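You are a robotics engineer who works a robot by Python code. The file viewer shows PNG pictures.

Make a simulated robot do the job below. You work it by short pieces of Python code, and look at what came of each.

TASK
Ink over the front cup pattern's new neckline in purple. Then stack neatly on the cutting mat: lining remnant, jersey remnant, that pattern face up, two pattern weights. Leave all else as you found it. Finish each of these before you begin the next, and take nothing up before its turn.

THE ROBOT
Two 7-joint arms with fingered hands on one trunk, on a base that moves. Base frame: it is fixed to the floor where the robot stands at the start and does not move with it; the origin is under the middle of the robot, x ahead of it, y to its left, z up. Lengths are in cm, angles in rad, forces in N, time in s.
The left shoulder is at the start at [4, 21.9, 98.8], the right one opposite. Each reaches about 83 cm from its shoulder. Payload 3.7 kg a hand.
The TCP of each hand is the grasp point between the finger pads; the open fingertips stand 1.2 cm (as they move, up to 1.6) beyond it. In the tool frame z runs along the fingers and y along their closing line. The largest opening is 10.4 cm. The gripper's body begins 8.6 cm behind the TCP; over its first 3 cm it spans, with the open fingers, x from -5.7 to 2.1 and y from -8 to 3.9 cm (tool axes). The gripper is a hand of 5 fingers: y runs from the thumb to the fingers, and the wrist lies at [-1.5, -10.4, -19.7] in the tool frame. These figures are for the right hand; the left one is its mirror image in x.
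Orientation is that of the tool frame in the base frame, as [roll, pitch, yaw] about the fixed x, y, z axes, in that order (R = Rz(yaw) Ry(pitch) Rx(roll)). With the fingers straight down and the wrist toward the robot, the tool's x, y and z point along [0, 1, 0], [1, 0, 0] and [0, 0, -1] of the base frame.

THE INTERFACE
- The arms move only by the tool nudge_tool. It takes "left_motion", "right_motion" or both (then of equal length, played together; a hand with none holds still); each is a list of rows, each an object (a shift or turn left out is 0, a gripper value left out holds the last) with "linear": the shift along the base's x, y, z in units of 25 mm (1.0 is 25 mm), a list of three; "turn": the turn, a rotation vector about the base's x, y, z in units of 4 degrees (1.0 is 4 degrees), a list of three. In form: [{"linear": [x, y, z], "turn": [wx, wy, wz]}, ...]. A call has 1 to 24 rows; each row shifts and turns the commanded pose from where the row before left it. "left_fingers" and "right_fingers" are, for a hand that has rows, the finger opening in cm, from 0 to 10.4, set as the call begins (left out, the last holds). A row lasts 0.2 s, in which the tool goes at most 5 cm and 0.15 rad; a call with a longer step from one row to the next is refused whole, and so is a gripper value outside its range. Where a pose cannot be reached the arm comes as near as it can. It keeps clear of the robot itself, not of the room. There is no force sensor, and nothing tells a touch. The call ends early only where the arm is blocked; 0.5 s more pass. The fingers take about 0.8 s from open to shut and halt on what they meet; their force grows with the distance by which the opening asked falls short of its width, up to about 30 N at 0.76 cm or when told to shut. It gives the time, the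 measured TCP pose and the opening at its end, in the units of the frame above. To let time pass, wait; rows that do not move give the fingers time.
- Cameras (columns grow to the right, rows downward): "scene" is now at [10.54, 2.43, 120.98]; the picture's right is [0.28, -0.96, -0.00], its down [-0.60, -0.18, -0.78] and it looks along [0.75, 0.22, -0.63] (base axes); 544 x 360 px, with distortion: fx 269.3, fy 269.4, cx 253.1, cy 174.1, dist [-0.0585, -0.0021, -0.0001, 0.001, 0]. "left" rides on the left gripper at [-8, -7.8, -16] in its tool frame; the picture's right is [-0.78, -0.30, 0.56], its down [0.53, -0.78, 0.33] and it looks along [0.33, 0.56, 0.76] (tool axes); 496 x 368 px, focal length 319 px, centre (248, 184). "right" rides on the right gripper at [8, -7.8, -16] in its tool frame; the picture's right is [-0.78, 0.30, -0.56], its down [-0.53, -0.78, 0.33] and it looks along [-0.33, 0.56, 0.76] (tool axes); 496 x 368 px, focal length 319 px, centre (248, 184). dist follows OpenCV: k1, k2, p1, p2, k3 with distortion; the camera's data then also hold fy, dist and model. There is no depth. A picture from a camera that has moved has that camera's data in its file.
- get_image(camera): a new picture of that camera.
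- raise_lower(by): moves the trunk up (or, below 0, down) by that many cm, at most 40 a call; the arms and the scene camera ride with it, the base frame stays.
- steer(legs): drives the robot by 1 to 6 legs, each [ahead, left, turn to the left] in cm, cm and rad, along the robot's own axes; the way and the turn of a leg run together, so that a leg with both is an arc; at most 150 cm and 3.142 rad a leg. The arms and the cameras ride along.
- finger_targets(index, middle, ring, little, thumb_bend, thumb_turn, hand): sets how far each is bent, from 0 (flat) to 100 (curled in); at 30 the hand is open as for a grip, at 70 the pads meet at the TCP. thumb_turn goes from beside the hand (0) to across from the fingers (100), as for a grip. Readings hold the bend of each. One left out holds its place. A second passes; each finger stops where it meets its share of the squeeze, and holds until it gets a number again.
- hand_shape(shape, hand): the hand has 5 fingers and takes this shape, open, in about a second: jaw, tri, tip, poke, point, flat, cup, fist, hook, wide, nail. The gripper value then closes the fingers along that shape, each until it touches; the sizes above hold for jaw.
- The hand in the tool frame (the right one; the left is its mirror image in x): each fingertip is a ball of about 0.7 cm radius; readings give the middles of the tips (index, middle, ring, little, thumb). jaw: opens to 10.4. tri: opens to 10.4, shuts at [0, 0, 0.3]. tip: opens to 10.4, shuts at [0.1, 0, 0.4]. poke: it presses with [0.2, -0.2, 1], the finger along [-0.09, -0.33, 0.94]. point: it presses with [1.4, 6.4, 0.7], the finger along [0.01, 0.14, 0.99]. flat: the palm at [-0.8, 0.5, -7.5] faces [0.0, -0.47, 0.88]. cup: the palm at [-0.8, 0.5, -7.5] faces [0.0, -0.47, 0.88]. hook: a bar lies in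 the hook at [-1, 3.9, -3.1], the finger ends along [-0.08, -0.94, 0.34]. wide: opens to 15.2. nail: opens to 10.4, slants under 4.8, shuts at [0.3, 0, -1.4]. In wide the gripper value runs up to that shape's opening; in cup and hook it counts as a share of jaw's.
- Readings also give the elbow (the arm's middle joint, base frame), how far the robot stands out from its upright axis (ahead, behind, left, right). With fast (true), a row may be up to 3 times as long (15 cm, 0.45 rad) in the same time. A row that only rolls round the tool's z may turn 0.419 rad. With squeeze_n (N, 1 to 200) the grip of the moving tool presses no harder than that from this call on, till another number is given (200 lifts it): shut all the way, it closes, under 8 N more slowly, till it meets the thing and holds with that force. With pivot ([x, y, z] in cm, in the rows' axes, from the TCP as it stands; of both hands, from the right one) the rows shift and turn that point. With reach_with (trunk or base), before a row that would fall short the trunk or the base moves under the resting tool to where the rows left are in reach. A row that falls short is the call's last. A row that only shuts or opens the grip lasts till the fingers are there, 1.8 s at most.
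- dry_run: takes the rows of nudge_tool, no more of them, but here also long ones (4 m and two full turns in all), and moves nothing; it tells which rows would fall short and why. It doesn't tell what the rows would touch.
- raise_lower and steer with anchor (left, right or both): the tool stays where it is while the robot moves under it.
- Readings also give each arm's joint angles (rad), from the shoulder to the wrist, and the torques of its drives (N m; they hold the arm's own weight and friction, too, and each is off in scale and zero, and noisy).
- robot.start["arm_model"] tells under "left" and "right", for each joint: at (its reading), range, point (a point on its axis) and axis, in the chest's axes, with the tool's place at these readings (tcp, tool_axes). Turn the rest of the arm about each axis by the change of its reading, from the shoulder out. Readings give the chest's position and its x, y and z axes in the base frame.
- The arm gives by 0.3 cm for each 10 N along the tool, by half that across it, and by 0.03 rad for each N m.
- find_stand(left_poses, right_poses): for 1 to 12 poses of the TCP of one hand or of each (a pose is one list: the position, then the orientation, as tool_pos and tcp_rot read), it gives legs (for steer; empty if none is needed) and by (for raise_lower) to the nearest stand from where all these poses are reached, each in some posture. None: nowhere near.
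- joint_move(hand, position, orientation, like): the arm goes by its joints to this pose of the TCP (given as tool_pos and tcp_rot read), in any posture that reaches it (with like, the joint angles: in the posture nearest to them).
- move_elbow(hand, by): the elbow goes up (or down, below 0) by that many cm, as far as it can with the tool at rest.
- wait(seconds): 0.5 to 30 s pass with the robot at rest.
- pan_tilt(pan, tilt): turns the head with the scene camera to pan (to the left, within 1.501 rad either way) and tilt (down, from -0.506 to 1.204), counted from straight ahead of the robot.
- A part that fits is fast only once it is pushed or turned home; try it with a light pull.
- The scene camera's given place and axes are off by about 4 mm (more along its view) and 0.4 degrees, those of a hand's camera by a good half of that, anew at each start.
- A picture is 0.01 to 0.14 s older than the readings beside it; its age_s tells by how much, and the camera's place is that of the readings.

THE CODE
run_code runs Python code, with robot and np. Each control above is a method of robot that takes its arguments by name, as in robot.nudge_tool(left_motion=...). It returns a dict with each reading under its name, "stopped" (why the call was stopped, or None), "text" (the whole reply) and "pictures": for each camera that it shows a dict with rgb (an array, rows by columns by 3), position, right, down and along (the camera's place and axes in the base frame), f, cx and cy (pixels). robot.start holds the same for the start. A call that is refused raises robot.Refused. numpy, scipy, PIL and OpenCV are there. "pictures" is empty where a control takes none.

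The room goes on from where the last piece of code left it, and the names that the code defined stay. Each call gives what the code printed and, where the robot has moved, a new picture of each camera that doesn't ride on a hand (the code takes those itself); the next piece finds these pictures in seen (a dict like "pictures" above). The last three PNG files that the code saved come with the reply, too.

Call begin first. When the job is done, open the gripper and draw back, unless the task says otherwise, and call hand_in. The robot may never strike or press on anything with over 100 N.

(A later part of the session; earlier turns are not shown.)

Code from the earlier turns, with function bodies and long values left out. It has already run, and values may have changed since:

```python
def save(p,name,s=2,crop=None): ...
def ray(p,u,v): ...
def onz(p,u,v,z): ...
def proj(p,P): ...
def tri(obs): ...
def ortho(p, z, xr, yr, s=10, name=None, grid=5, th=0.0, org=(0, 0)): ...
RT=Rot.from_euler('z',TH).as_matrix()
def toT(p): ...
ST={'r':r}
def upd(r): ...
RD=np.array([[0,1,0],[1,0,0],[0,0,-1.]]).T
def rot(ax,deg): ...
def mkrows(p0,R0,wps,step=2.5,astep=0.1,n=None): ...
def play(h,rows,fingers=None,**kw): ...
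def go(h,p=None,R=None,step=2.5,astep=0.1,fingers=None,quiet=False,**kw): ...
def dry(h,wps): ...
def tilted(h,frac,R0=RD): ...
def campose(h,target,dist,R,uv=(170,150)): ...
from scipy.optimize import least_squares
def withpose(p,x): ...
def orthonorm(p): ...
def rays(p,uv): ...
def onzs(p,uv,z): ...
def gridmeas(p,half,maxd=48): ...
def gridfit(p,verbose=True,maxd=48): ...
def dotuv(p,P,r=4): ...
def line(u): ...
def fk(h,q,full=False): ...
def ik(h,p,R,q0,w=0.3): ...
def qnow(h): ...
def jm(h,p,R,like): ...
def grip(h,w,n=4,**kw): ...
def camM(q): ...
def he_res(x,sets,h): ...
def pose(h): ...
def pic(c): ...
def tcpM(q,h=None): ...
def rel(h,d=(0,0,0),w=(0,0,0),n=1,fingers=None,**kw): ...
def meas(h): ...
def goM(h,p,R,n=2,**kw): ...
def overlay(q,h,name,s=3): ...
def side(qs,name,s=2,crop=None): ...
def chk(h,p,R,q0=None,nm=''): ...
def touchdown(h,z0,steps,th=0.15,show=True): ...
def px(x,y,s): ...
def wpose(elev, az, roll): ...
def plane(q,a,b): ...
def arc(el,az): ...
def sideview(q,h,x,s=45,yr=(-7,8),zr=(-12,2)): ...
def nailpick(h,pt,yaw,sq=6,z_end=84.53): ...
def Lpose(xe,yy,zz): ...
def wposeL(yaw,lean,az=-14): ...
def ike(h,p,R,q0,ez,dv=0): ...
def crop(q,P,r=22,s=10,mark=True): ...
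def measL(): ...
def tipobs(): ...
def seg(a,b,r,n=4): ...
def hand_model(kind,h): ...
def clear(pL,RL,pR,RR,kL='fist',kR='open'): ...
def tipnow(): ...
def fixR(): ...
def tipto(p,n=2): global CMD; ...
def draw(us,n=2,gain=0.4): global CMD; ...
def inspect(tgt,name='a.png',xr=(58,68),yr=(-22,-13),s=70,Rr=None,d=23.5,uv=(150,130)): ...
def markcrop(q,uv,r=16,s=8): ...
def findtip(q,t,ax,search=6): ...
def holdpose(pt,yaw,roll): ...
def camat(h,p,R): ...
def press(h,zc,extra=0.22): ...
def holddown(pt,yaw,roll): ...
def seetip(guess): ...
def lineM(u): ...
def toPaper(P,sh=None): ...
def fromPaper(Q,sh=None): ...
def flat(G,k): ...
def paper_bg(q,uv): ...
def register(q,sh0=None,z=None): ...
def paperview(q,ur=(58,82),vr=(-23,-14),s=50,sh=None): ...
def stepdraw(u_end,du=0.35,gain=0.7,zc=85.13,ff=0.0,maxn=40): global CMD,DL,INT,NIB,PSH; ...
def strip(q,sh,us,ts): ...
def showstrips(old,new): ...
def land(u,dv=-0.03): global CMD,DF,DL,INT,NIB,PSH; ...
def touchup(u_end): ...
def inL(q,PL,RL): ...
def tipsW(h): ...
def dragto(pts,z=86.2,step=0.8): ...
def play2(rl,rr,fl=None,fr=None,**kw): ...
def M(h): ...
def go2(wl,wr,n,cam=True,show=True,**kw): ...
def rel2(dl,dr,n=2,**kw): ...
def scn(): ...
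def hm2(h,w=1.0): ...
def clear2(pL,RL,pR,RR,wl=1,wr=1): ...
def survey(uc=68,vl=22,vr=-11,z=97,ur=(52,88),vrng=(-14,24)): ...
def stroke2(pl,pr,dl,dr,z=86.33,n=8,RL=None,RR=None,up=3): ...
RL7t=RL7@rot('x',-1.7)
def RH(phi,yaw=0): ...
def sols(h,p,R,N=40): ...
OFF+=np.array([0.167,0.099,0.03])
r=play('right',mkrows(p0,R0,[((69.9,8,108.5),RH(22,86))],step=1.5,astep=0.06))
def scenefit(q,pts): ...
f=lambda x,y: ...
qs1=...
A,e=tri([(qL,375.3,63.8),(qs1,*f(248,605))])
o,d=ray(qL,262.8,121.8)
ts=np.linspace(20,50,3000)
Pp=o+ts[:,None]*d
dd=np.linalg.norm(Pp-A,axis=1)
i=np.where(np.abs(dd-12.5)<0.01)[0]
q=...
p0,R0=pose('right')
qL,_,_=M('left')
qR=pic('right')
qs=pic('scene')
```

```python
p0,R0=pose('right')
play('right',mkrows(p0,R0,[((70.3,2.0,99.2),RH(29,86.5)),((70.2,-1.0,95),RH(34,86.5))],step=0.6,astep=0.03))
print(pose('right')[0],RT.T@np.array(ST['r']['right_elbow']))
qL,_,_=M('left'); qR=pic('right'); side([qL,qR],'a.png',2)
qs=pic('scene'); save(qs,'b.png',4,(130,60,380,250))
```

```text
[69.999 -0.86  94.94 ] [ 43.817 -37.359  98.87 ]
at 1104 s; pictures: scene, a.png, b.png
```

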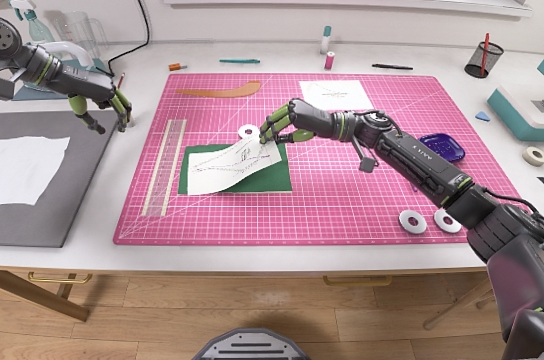

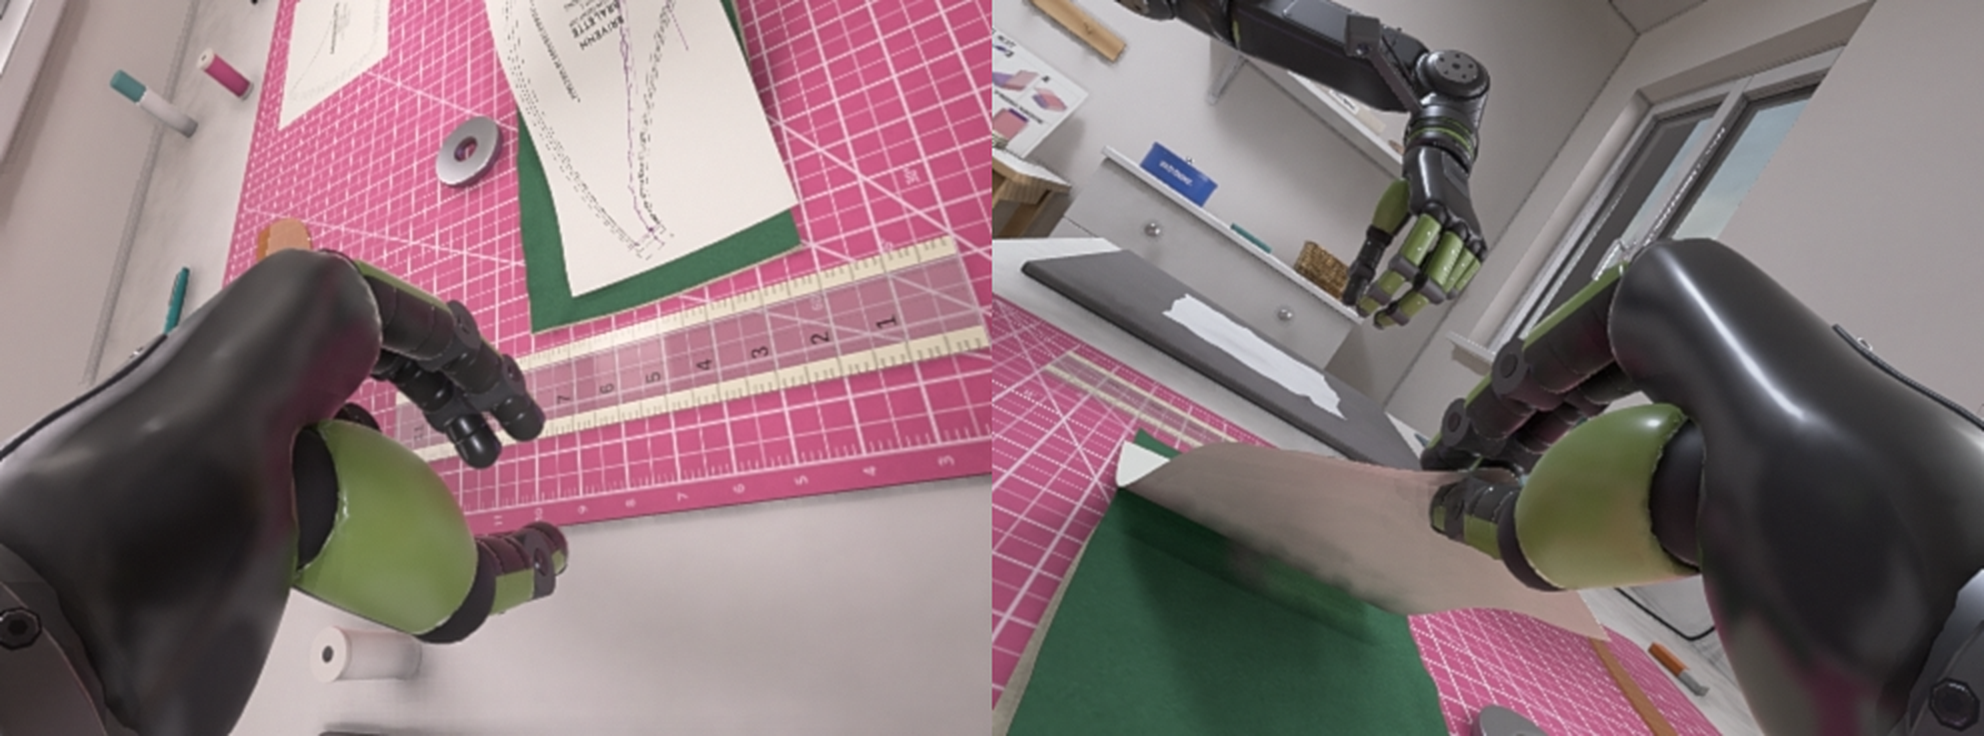

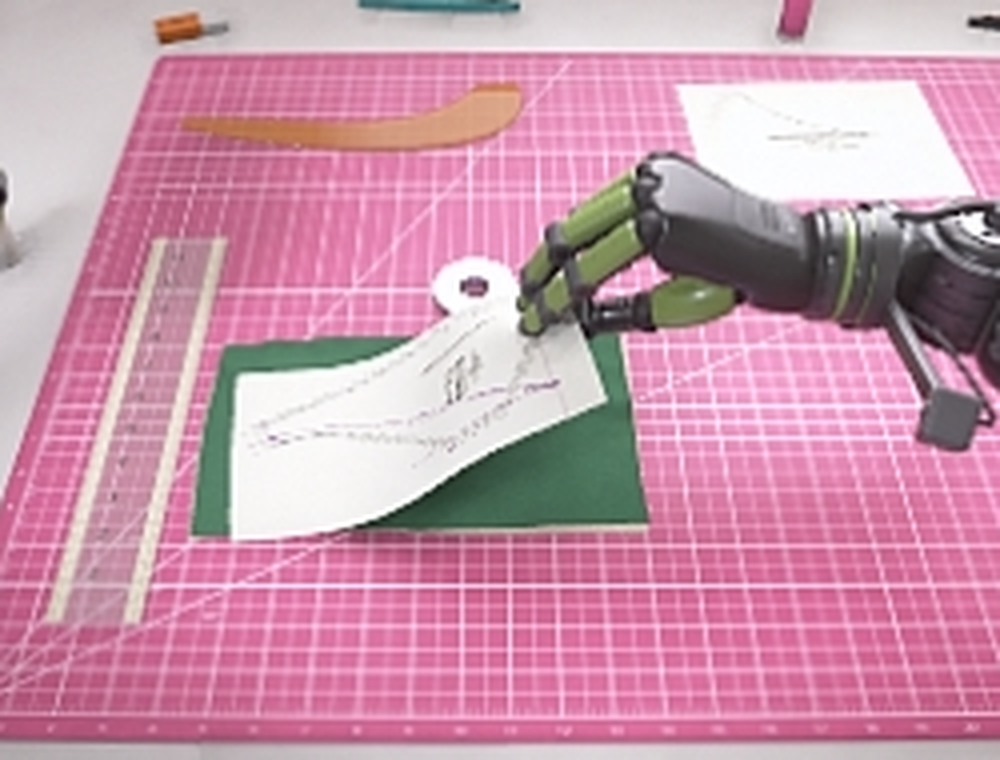

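```python
a=onz(qL,399,102.3,85.45); b=onz(qL,286,148,85.45); print(a,b,(a+b)/2,np.degrees(np.arctan2(*(b-a)[[1,0]])))
p0,R0=pose('right')
play('right',mkrows(p0,R0,[((70.3,0.3,95),RH(34,82.5)),((70.3,-1.8,91.5),RH(39,82.5))],step=0.4,astep=0.01))
print(pose('right')[0],RT.T@np.array(ST['r']['right_elbow']))
qL,_,_=M('left'); qR=pic('right'); side([qL,qR],'a.png',2)
qs=pic('scene'); save(qs,'b.png',4,(130,60,380,250))
ortho(qL,85.45,(56,84),(-12,24),24,'c.png',grid=2);
```

```text
[61.699 16.195 85.45 ] [73.975 17.157 85.45 ] [67.837 16.676 85.45 ] 4.481336834837737
[70.087 -1.752 91.43 ] [ 43.089 -38.468  99.32 ]
at 1108 s; pictures: scene, a.png, b.png, c.png
```

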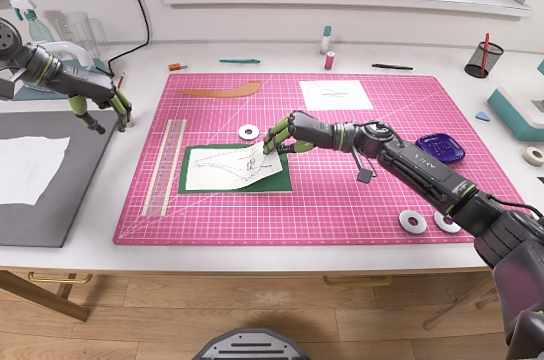

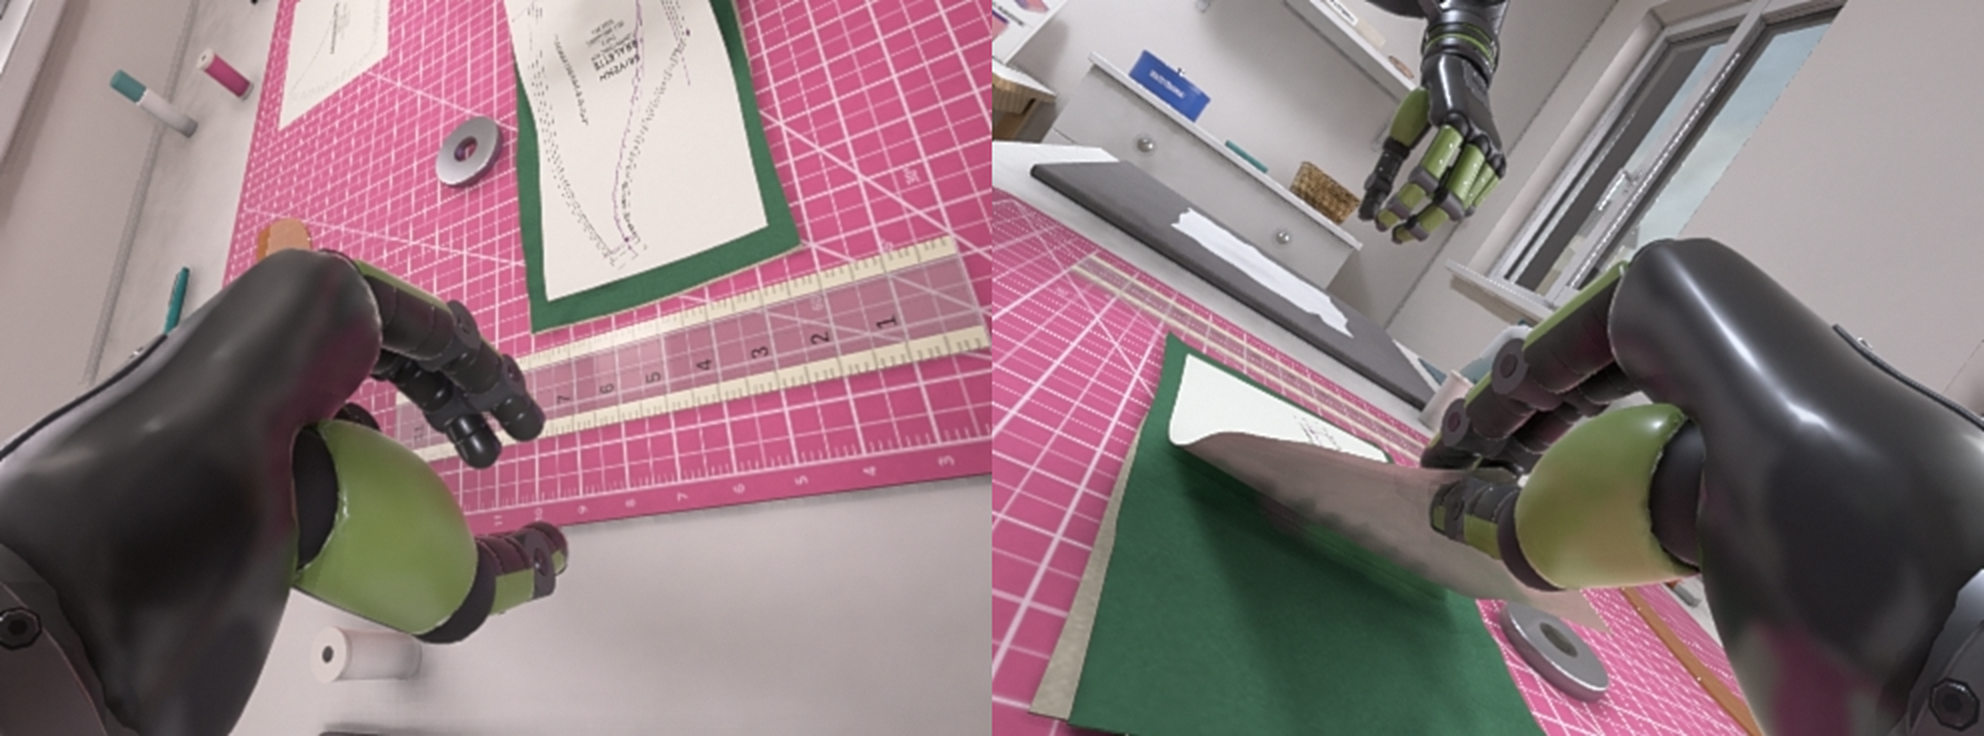

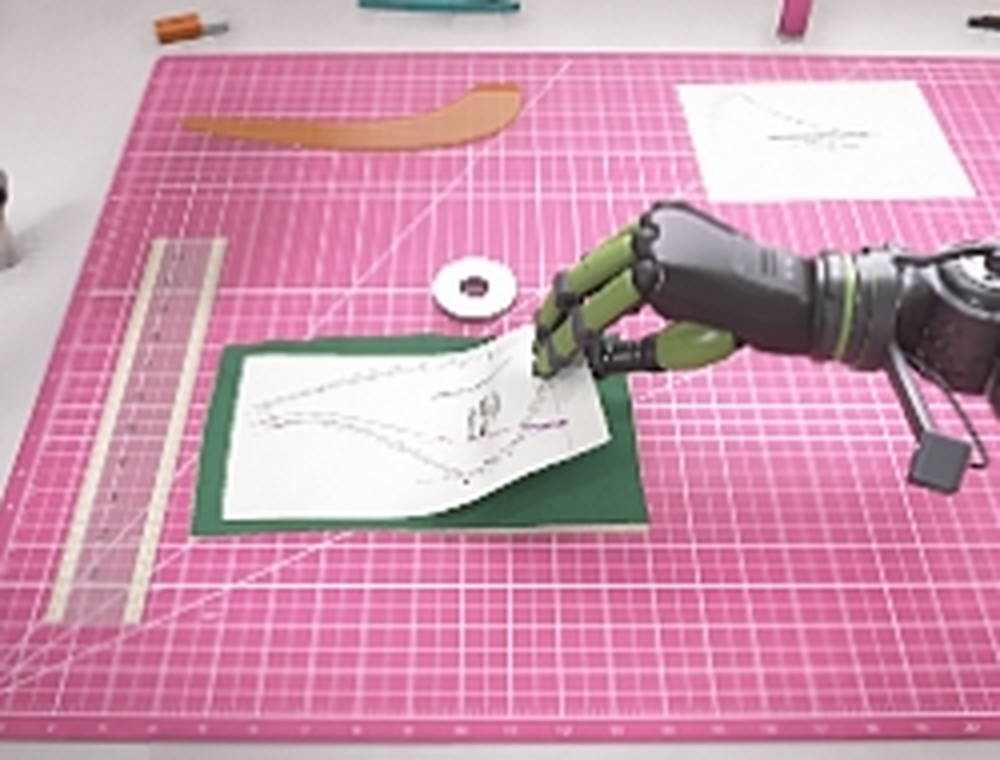

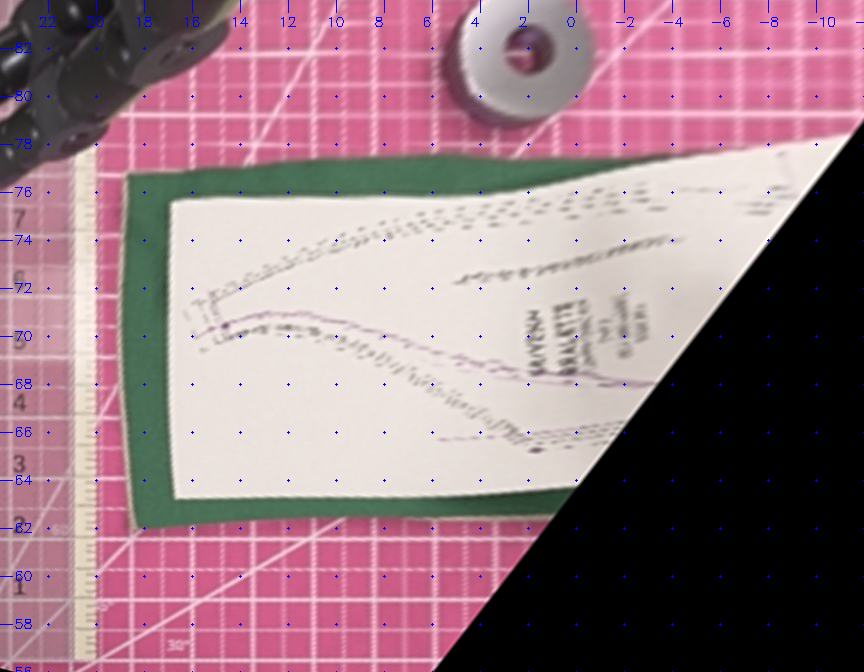

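```python
p0,R0=pose('right')
play('right',mkrows(p0,R0,[((70.35,-2.6,89.5),RH(42,83)),((70.35,-3.5,88.0),RH(44,83))],step=0.35,astep=0.01))
print(pose('right')[0],RT.T@np.array(ST['r']['right_elbow']))
qL,_,_=M('left'); qR=pic('right'); side([qL,qR],'a.png',2)
qs=pic('scene'); save(qs,'b.png',4,(130,60,380,250))
ortho(qL,85.45,(56,84),(-12,24),24,'c.png',grid=2);
```

```text
[70.467 -3.661 88.13 ] [ 43.148 -38.621  98.97 ]
at 1111 s; pictures: scene, a.png, b.png, c.png
```

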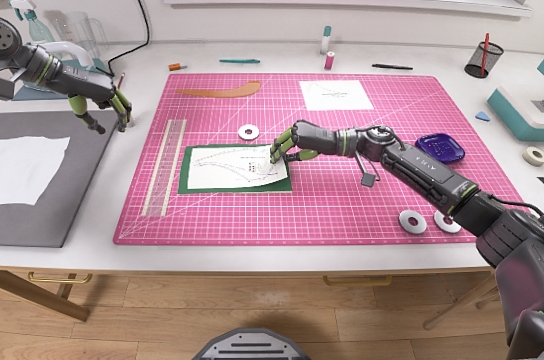

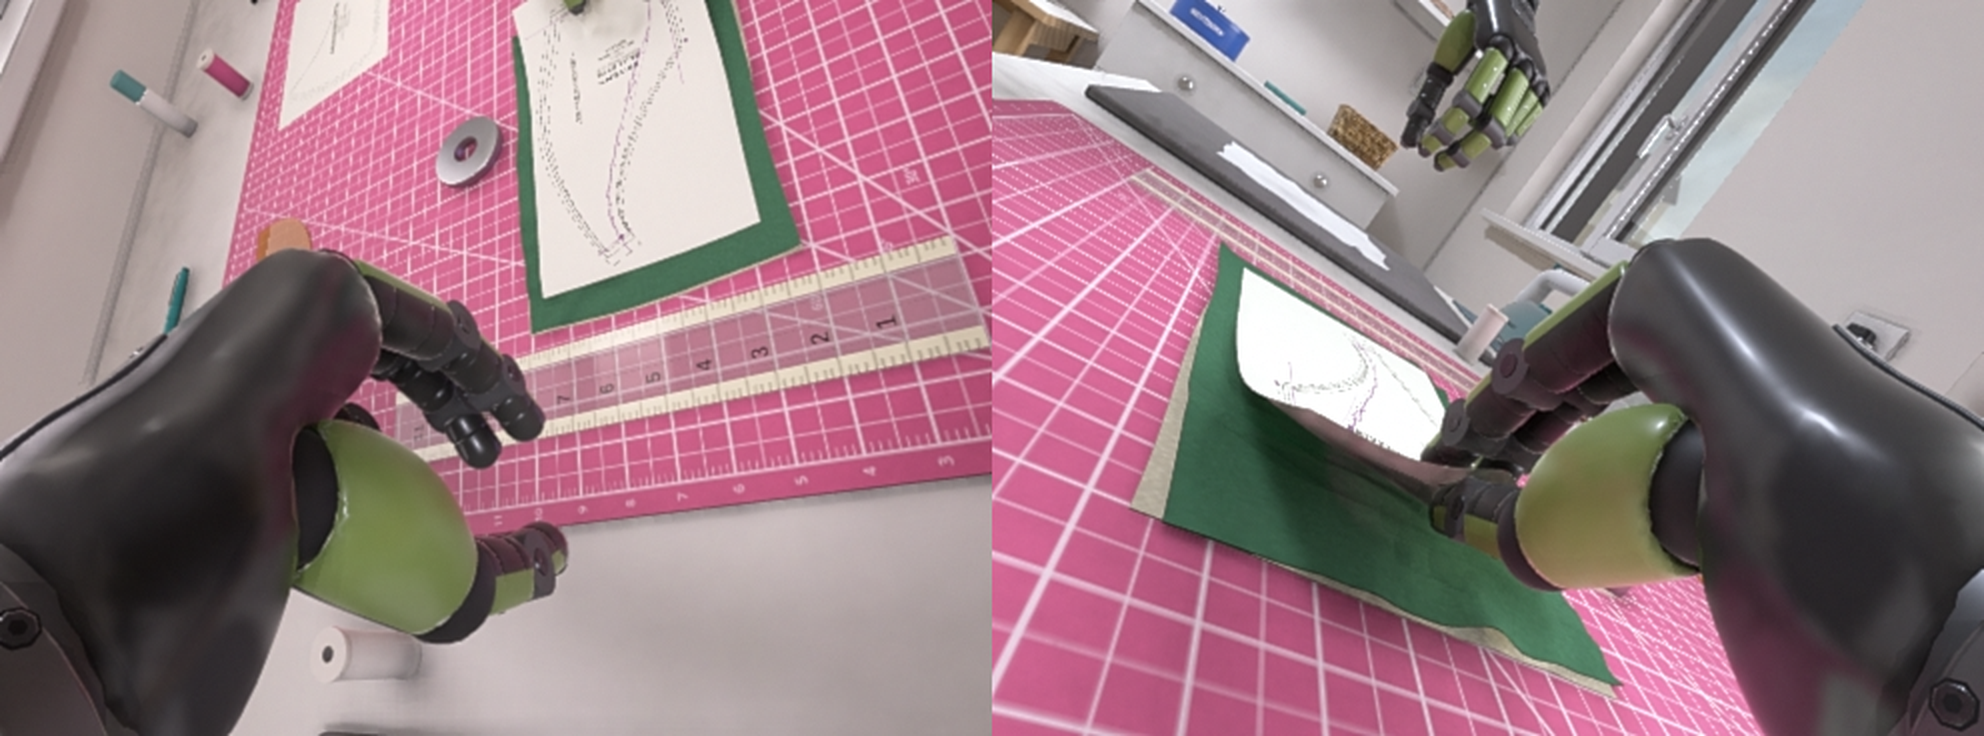

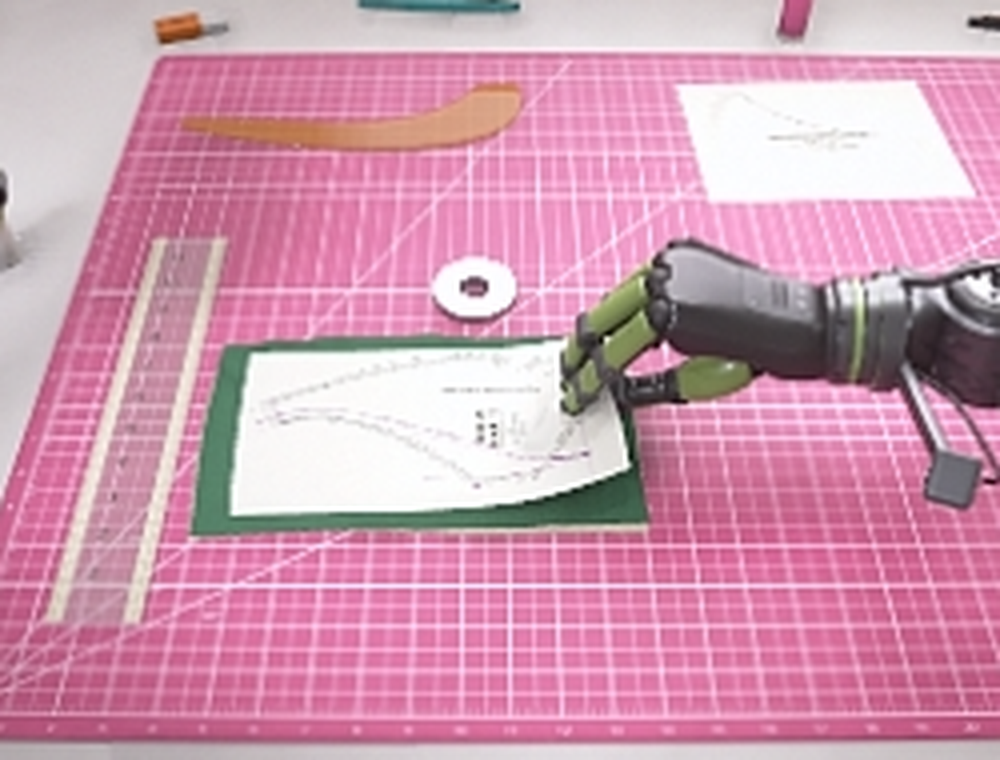

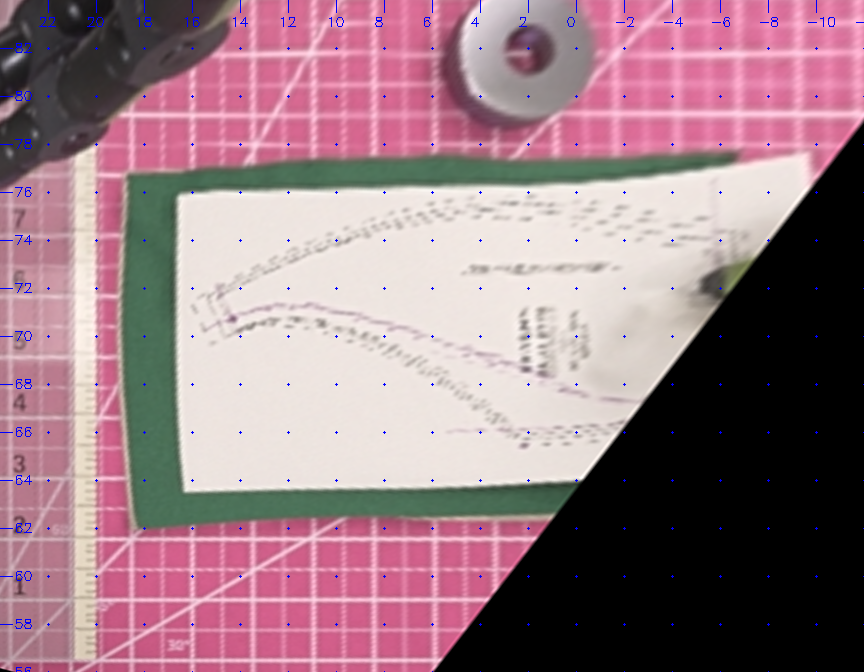

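```python
rel('right',(-0.25,0.92,0),n=6)
qL,_,_=M('left'); ortho(qL,85.45,(56,84),(-12,24),24,'c.png',grid=2)
go('left',(69.5,14,93),RL7t)
qL=goM('left',(69.5,12,88),RL7t,step=1.2)
qR=pic('right'); side([qL,qR],'a.png',2)
qs=pic('scene'); save(qs,'b.png',4,(130,60,380,250))
```

```text
left at [69.523 13.913 93.06 ] err [ 0.023 -0.087  0.06 ] ang 0.51 w 2.36
M [69.542 12.056 87.916] err [ 0.042  0.056 -0.084] rot [-0.255  0.138  0.235]
at 1116 s; pictures: scene, c.png, a.png, b.png
```

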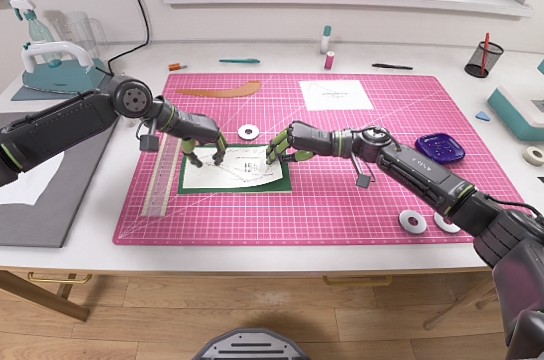

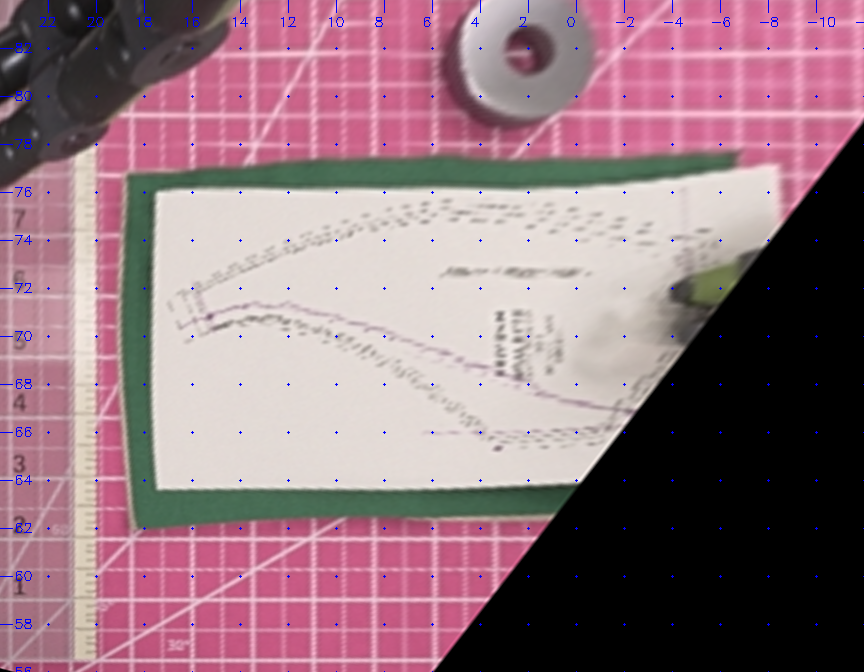

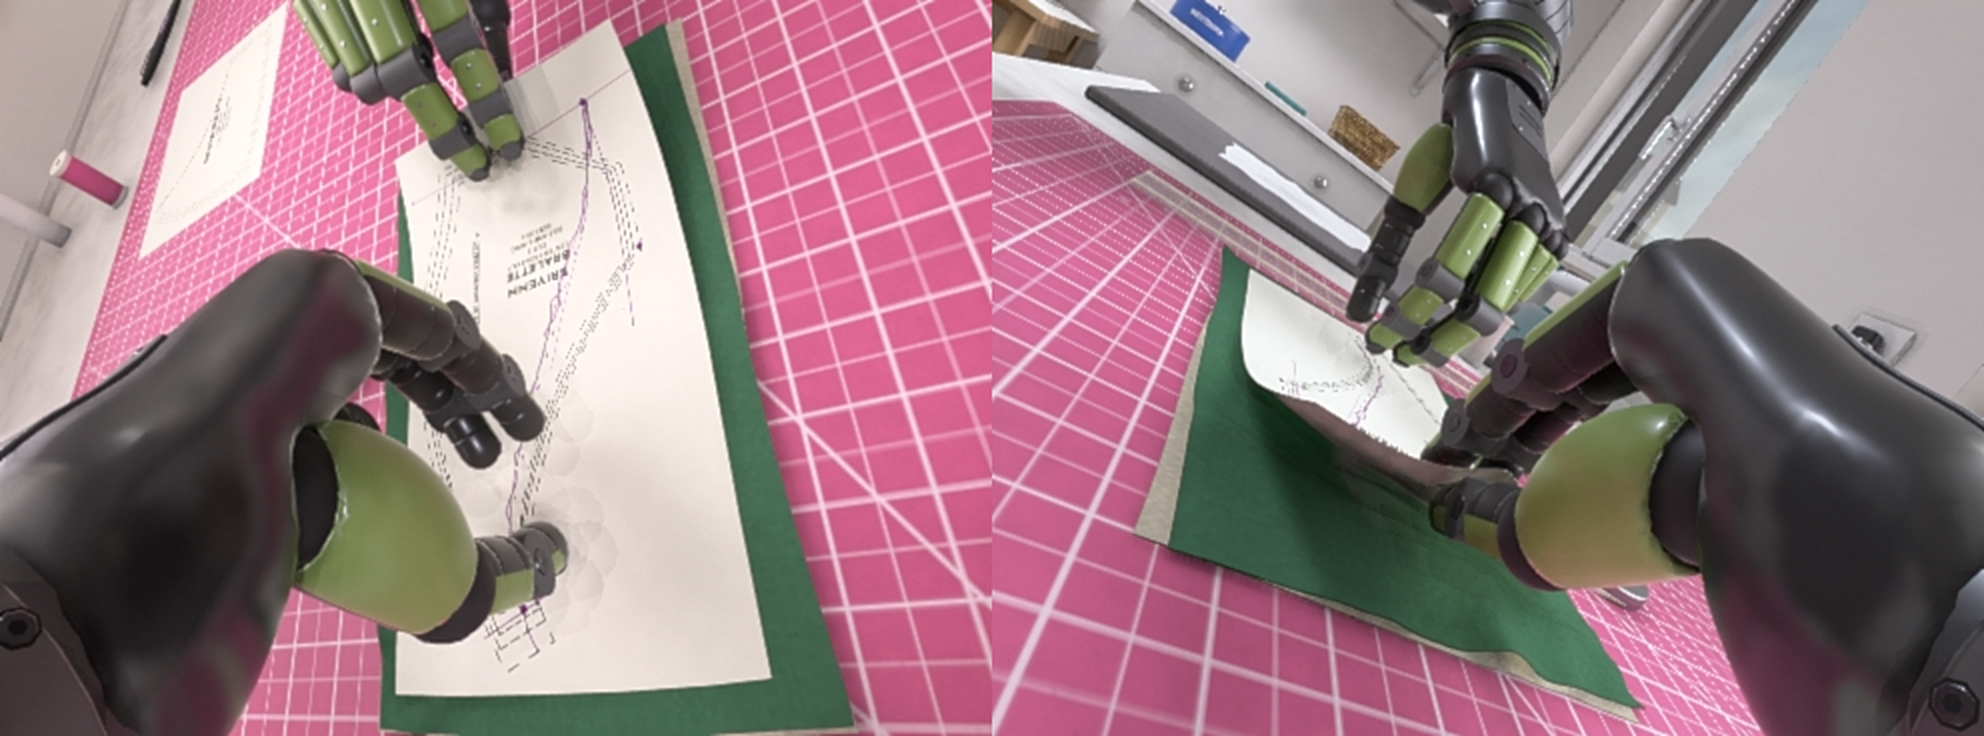

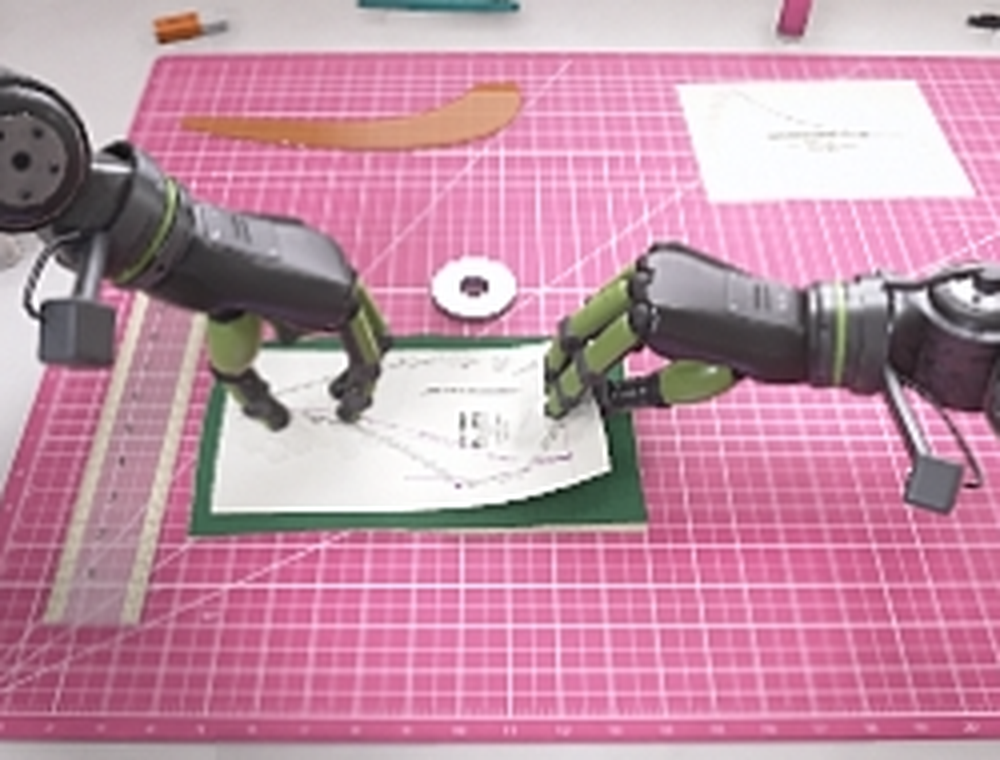

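```python
rel('right',(0.15,-0.05,0),w=(0,0,1.5),n=4)
goM('left',(69.5,12,87.1),RL7t,step=0.5)
goM('left',(69.5,12,86.45),RL7t,step=0.3)
r=grip('right',1.2,n=3,squeeze_n=200)
q0=M('left')[0]
rel('right',(0,-4.5,0.3),n=8)
rel('right',(0,-3,3),n=4)
qL,_,_=M('left'); side([q0,qL],'a.png',2)
qR=pic('right'); save(qR,'c.png',2)
qs=pic('scene'); save(qs,'b.png',4,(130,60,380,250))
```

```text
M [69.473 12.003 87.103] err [-0.027  0.003  0.003] rot [-0.246  0.078  0.193]
M [69.49  11.895 86.607] err [-0.01  -0.105  0.157] rot [ 0.099 -0.216 -0.265]
at 1125 s; pictures: scene, a.png, c.png, b.png
```

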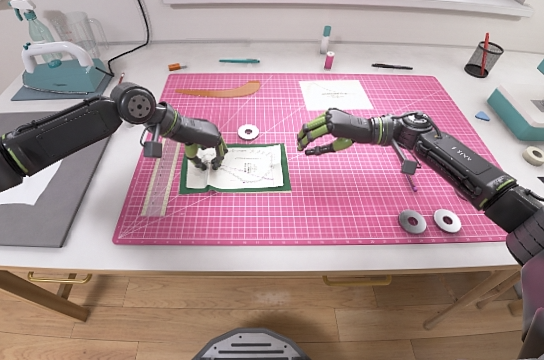

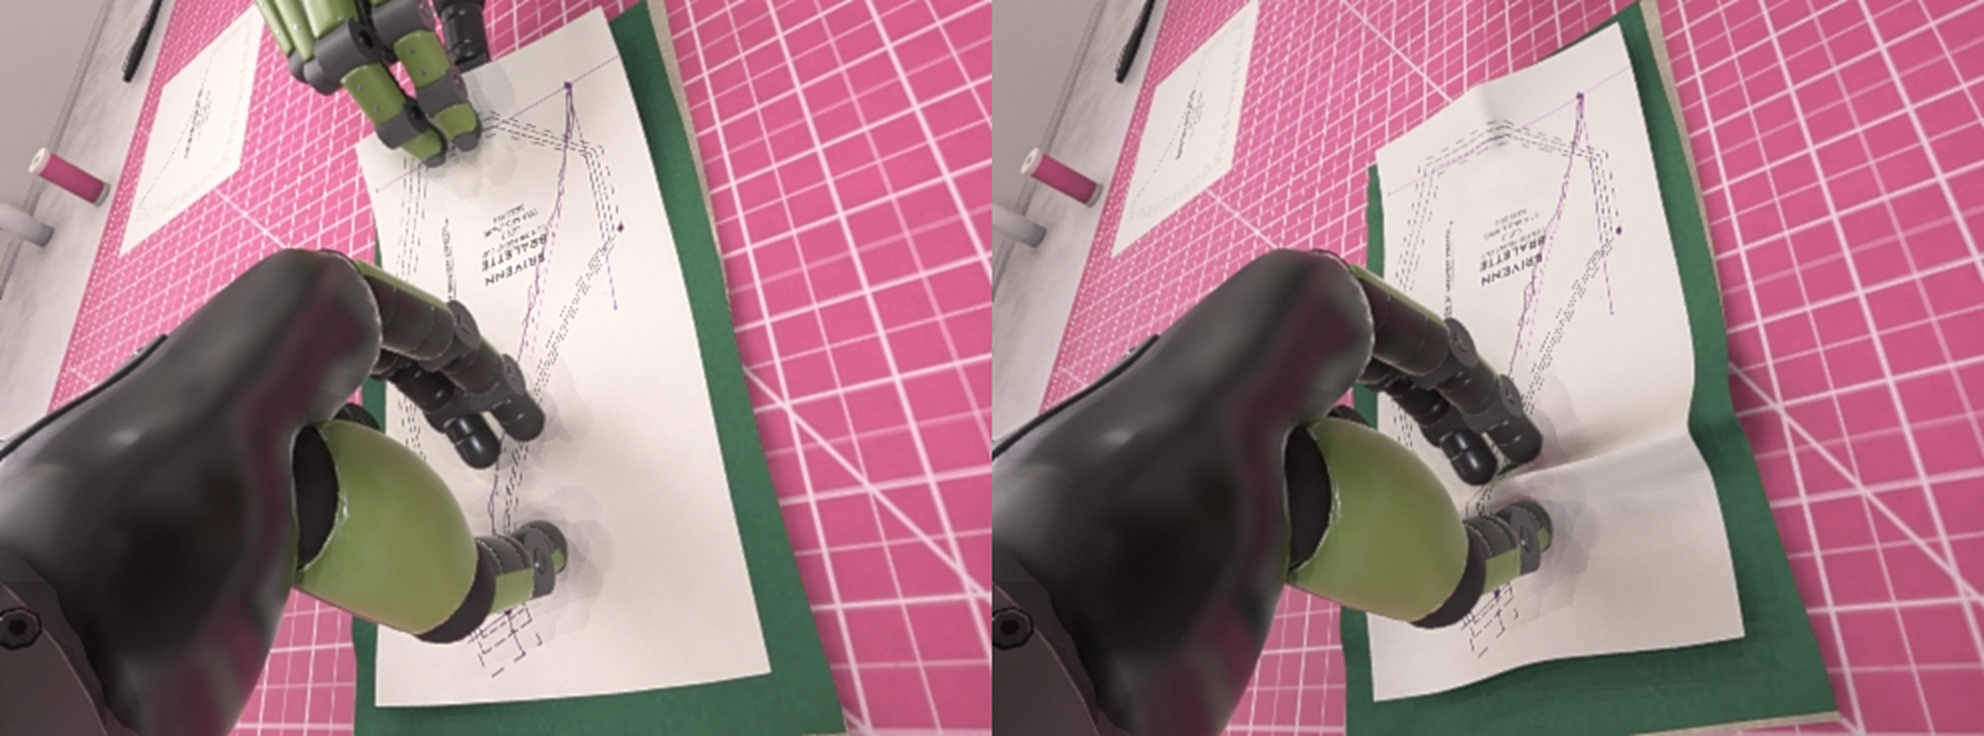

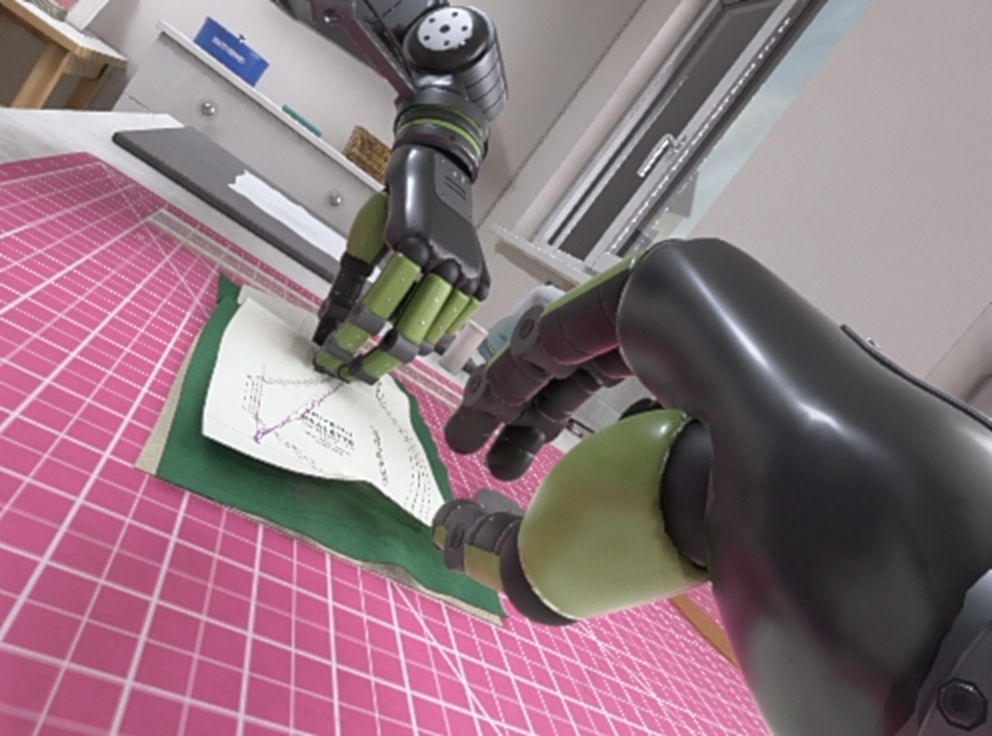

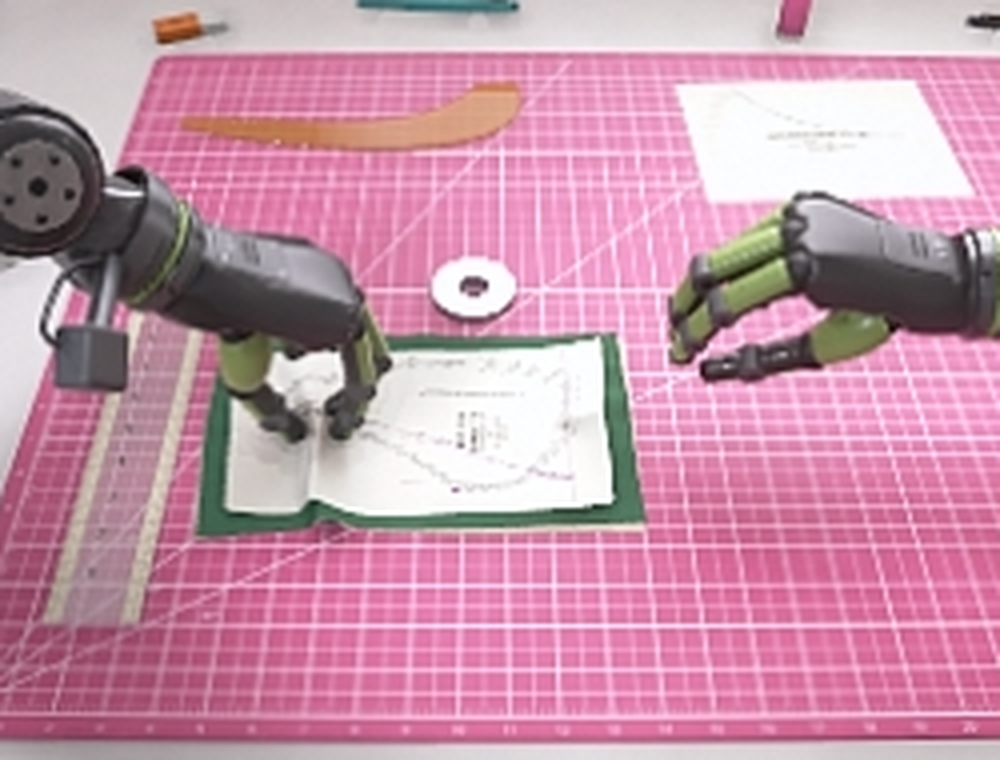

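```python
r=ST['r']; print(r['text'])
```

```text
t: 1124.5
left_tool_pos: [63.16, 30.8, 86.57]
left_tcp_rot: [3.112, -0.004, 0.598]
left_grip_width: 1.29
left_shape: tri
left_bend: [66.0, 66.0, 96.0, 97.0, 65.0, 100.0]
left_fingertips: [[-0.79, 1.25, 0.43], [0.96, 1.2, 0.29], [2.55, -0.61, -5.67], [3.56, -0.8, -6.31], [-0.08, -1.39, 0.33]]
left_joint angles: [1.255, 0.717, -1.386, 1.593, 1.642, -0.937, -0.515]
left_joint torques: [14.74, 1.68, 6.27, 1.68, 0.11, 0.24, -0.07]
left_elbow: [31.92, 54.77, 107.45]
right_tool_pos: [70.26, 10.07, 91.2]
right_tcp_rot: [2.336, -0.001, -2.952]
right_grip_width: 1.23
right_shape: tri
right_bend: [65.0, 66.0, 95.0, 96.0, 65.0, 100.0]
right_fingertips: [[0.91, 1.23, 0.41], [-0.82, 1.32, 0.54], [-2.49, -0.7, -5.59], [-3.68, -0.77, -6.2], [-0.06, -1.46, 0.31]]
right_joint angles: [0.918, 0.801, -1.049, 1.292, -0.508, 1.066, 1.522]
right_joint torques: [11.56, 5.32, 5.73, 2.63, 1.46, -0.31, 0.11]
right_elbow: [51.64, -27.93, 101.61]
right joints allow a turn about the tool's z of: [4.538, -5.061]
trunk travel left (down, up): [-38.6, 8.5]
robot x, y, heading: [17.28, 6.9, 0.294]
stands out: [57.4, 35.3, 48.4, 50.9]
chest position: [17.35, 7.16, 114.69]
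chest axes: [[0.9573, 0.2892, -0.0022], [-0.2892, 0.9573, 0.0005], [0.0023, 0.0002, 1.0]]
head pan, tilt: [0.0, 0.902]
at 1125 s; pictures: none, as the robot has not moved
```

```python
for w in (1.9,2.5):
    r=grip('left',w,n=2); print(r['left_grip_width'],r['left_fingertips'])
q0=M('left')[0]; save(q0,'d.png',2)
rel('left',(0,0,1),n=3); rel('left',(0,0,3),n=3)
go('left',(72,22,97),rot('z',-55)@RD)
qL=M('left')[0]; qR=pic('right'); side([qL,qR],'a.png',2)
ortho(qL,85.45,(56,84),(-12,24),24,'c.png',grid=2)
qs=pic('scene'); save(qs,'b.png',5,(150,110,350,260))
```

```text
2.03 [[-0.9, 1.59, 0.36], [0.86, 1.74, 0.35], [2.46, -0.74, -5.5], [3.57, -0.92, -6.23], [-0.05, -1.71, 0.28]]
2.82 [[-0.82, 1.76, 0.28], [0.93, 1.92, 0.34], [2.46, -0.74, -5.5], [3.56, -0.86, -6.19], [0.02, -2.19, 0.26]]
left at [71.667 21.935 97.09 ] err [-0.333 -0.065  0.09 ] ang 0.11 w 2.54
at 1132 s; pictures: scene, a.png, c.png, b.png
```

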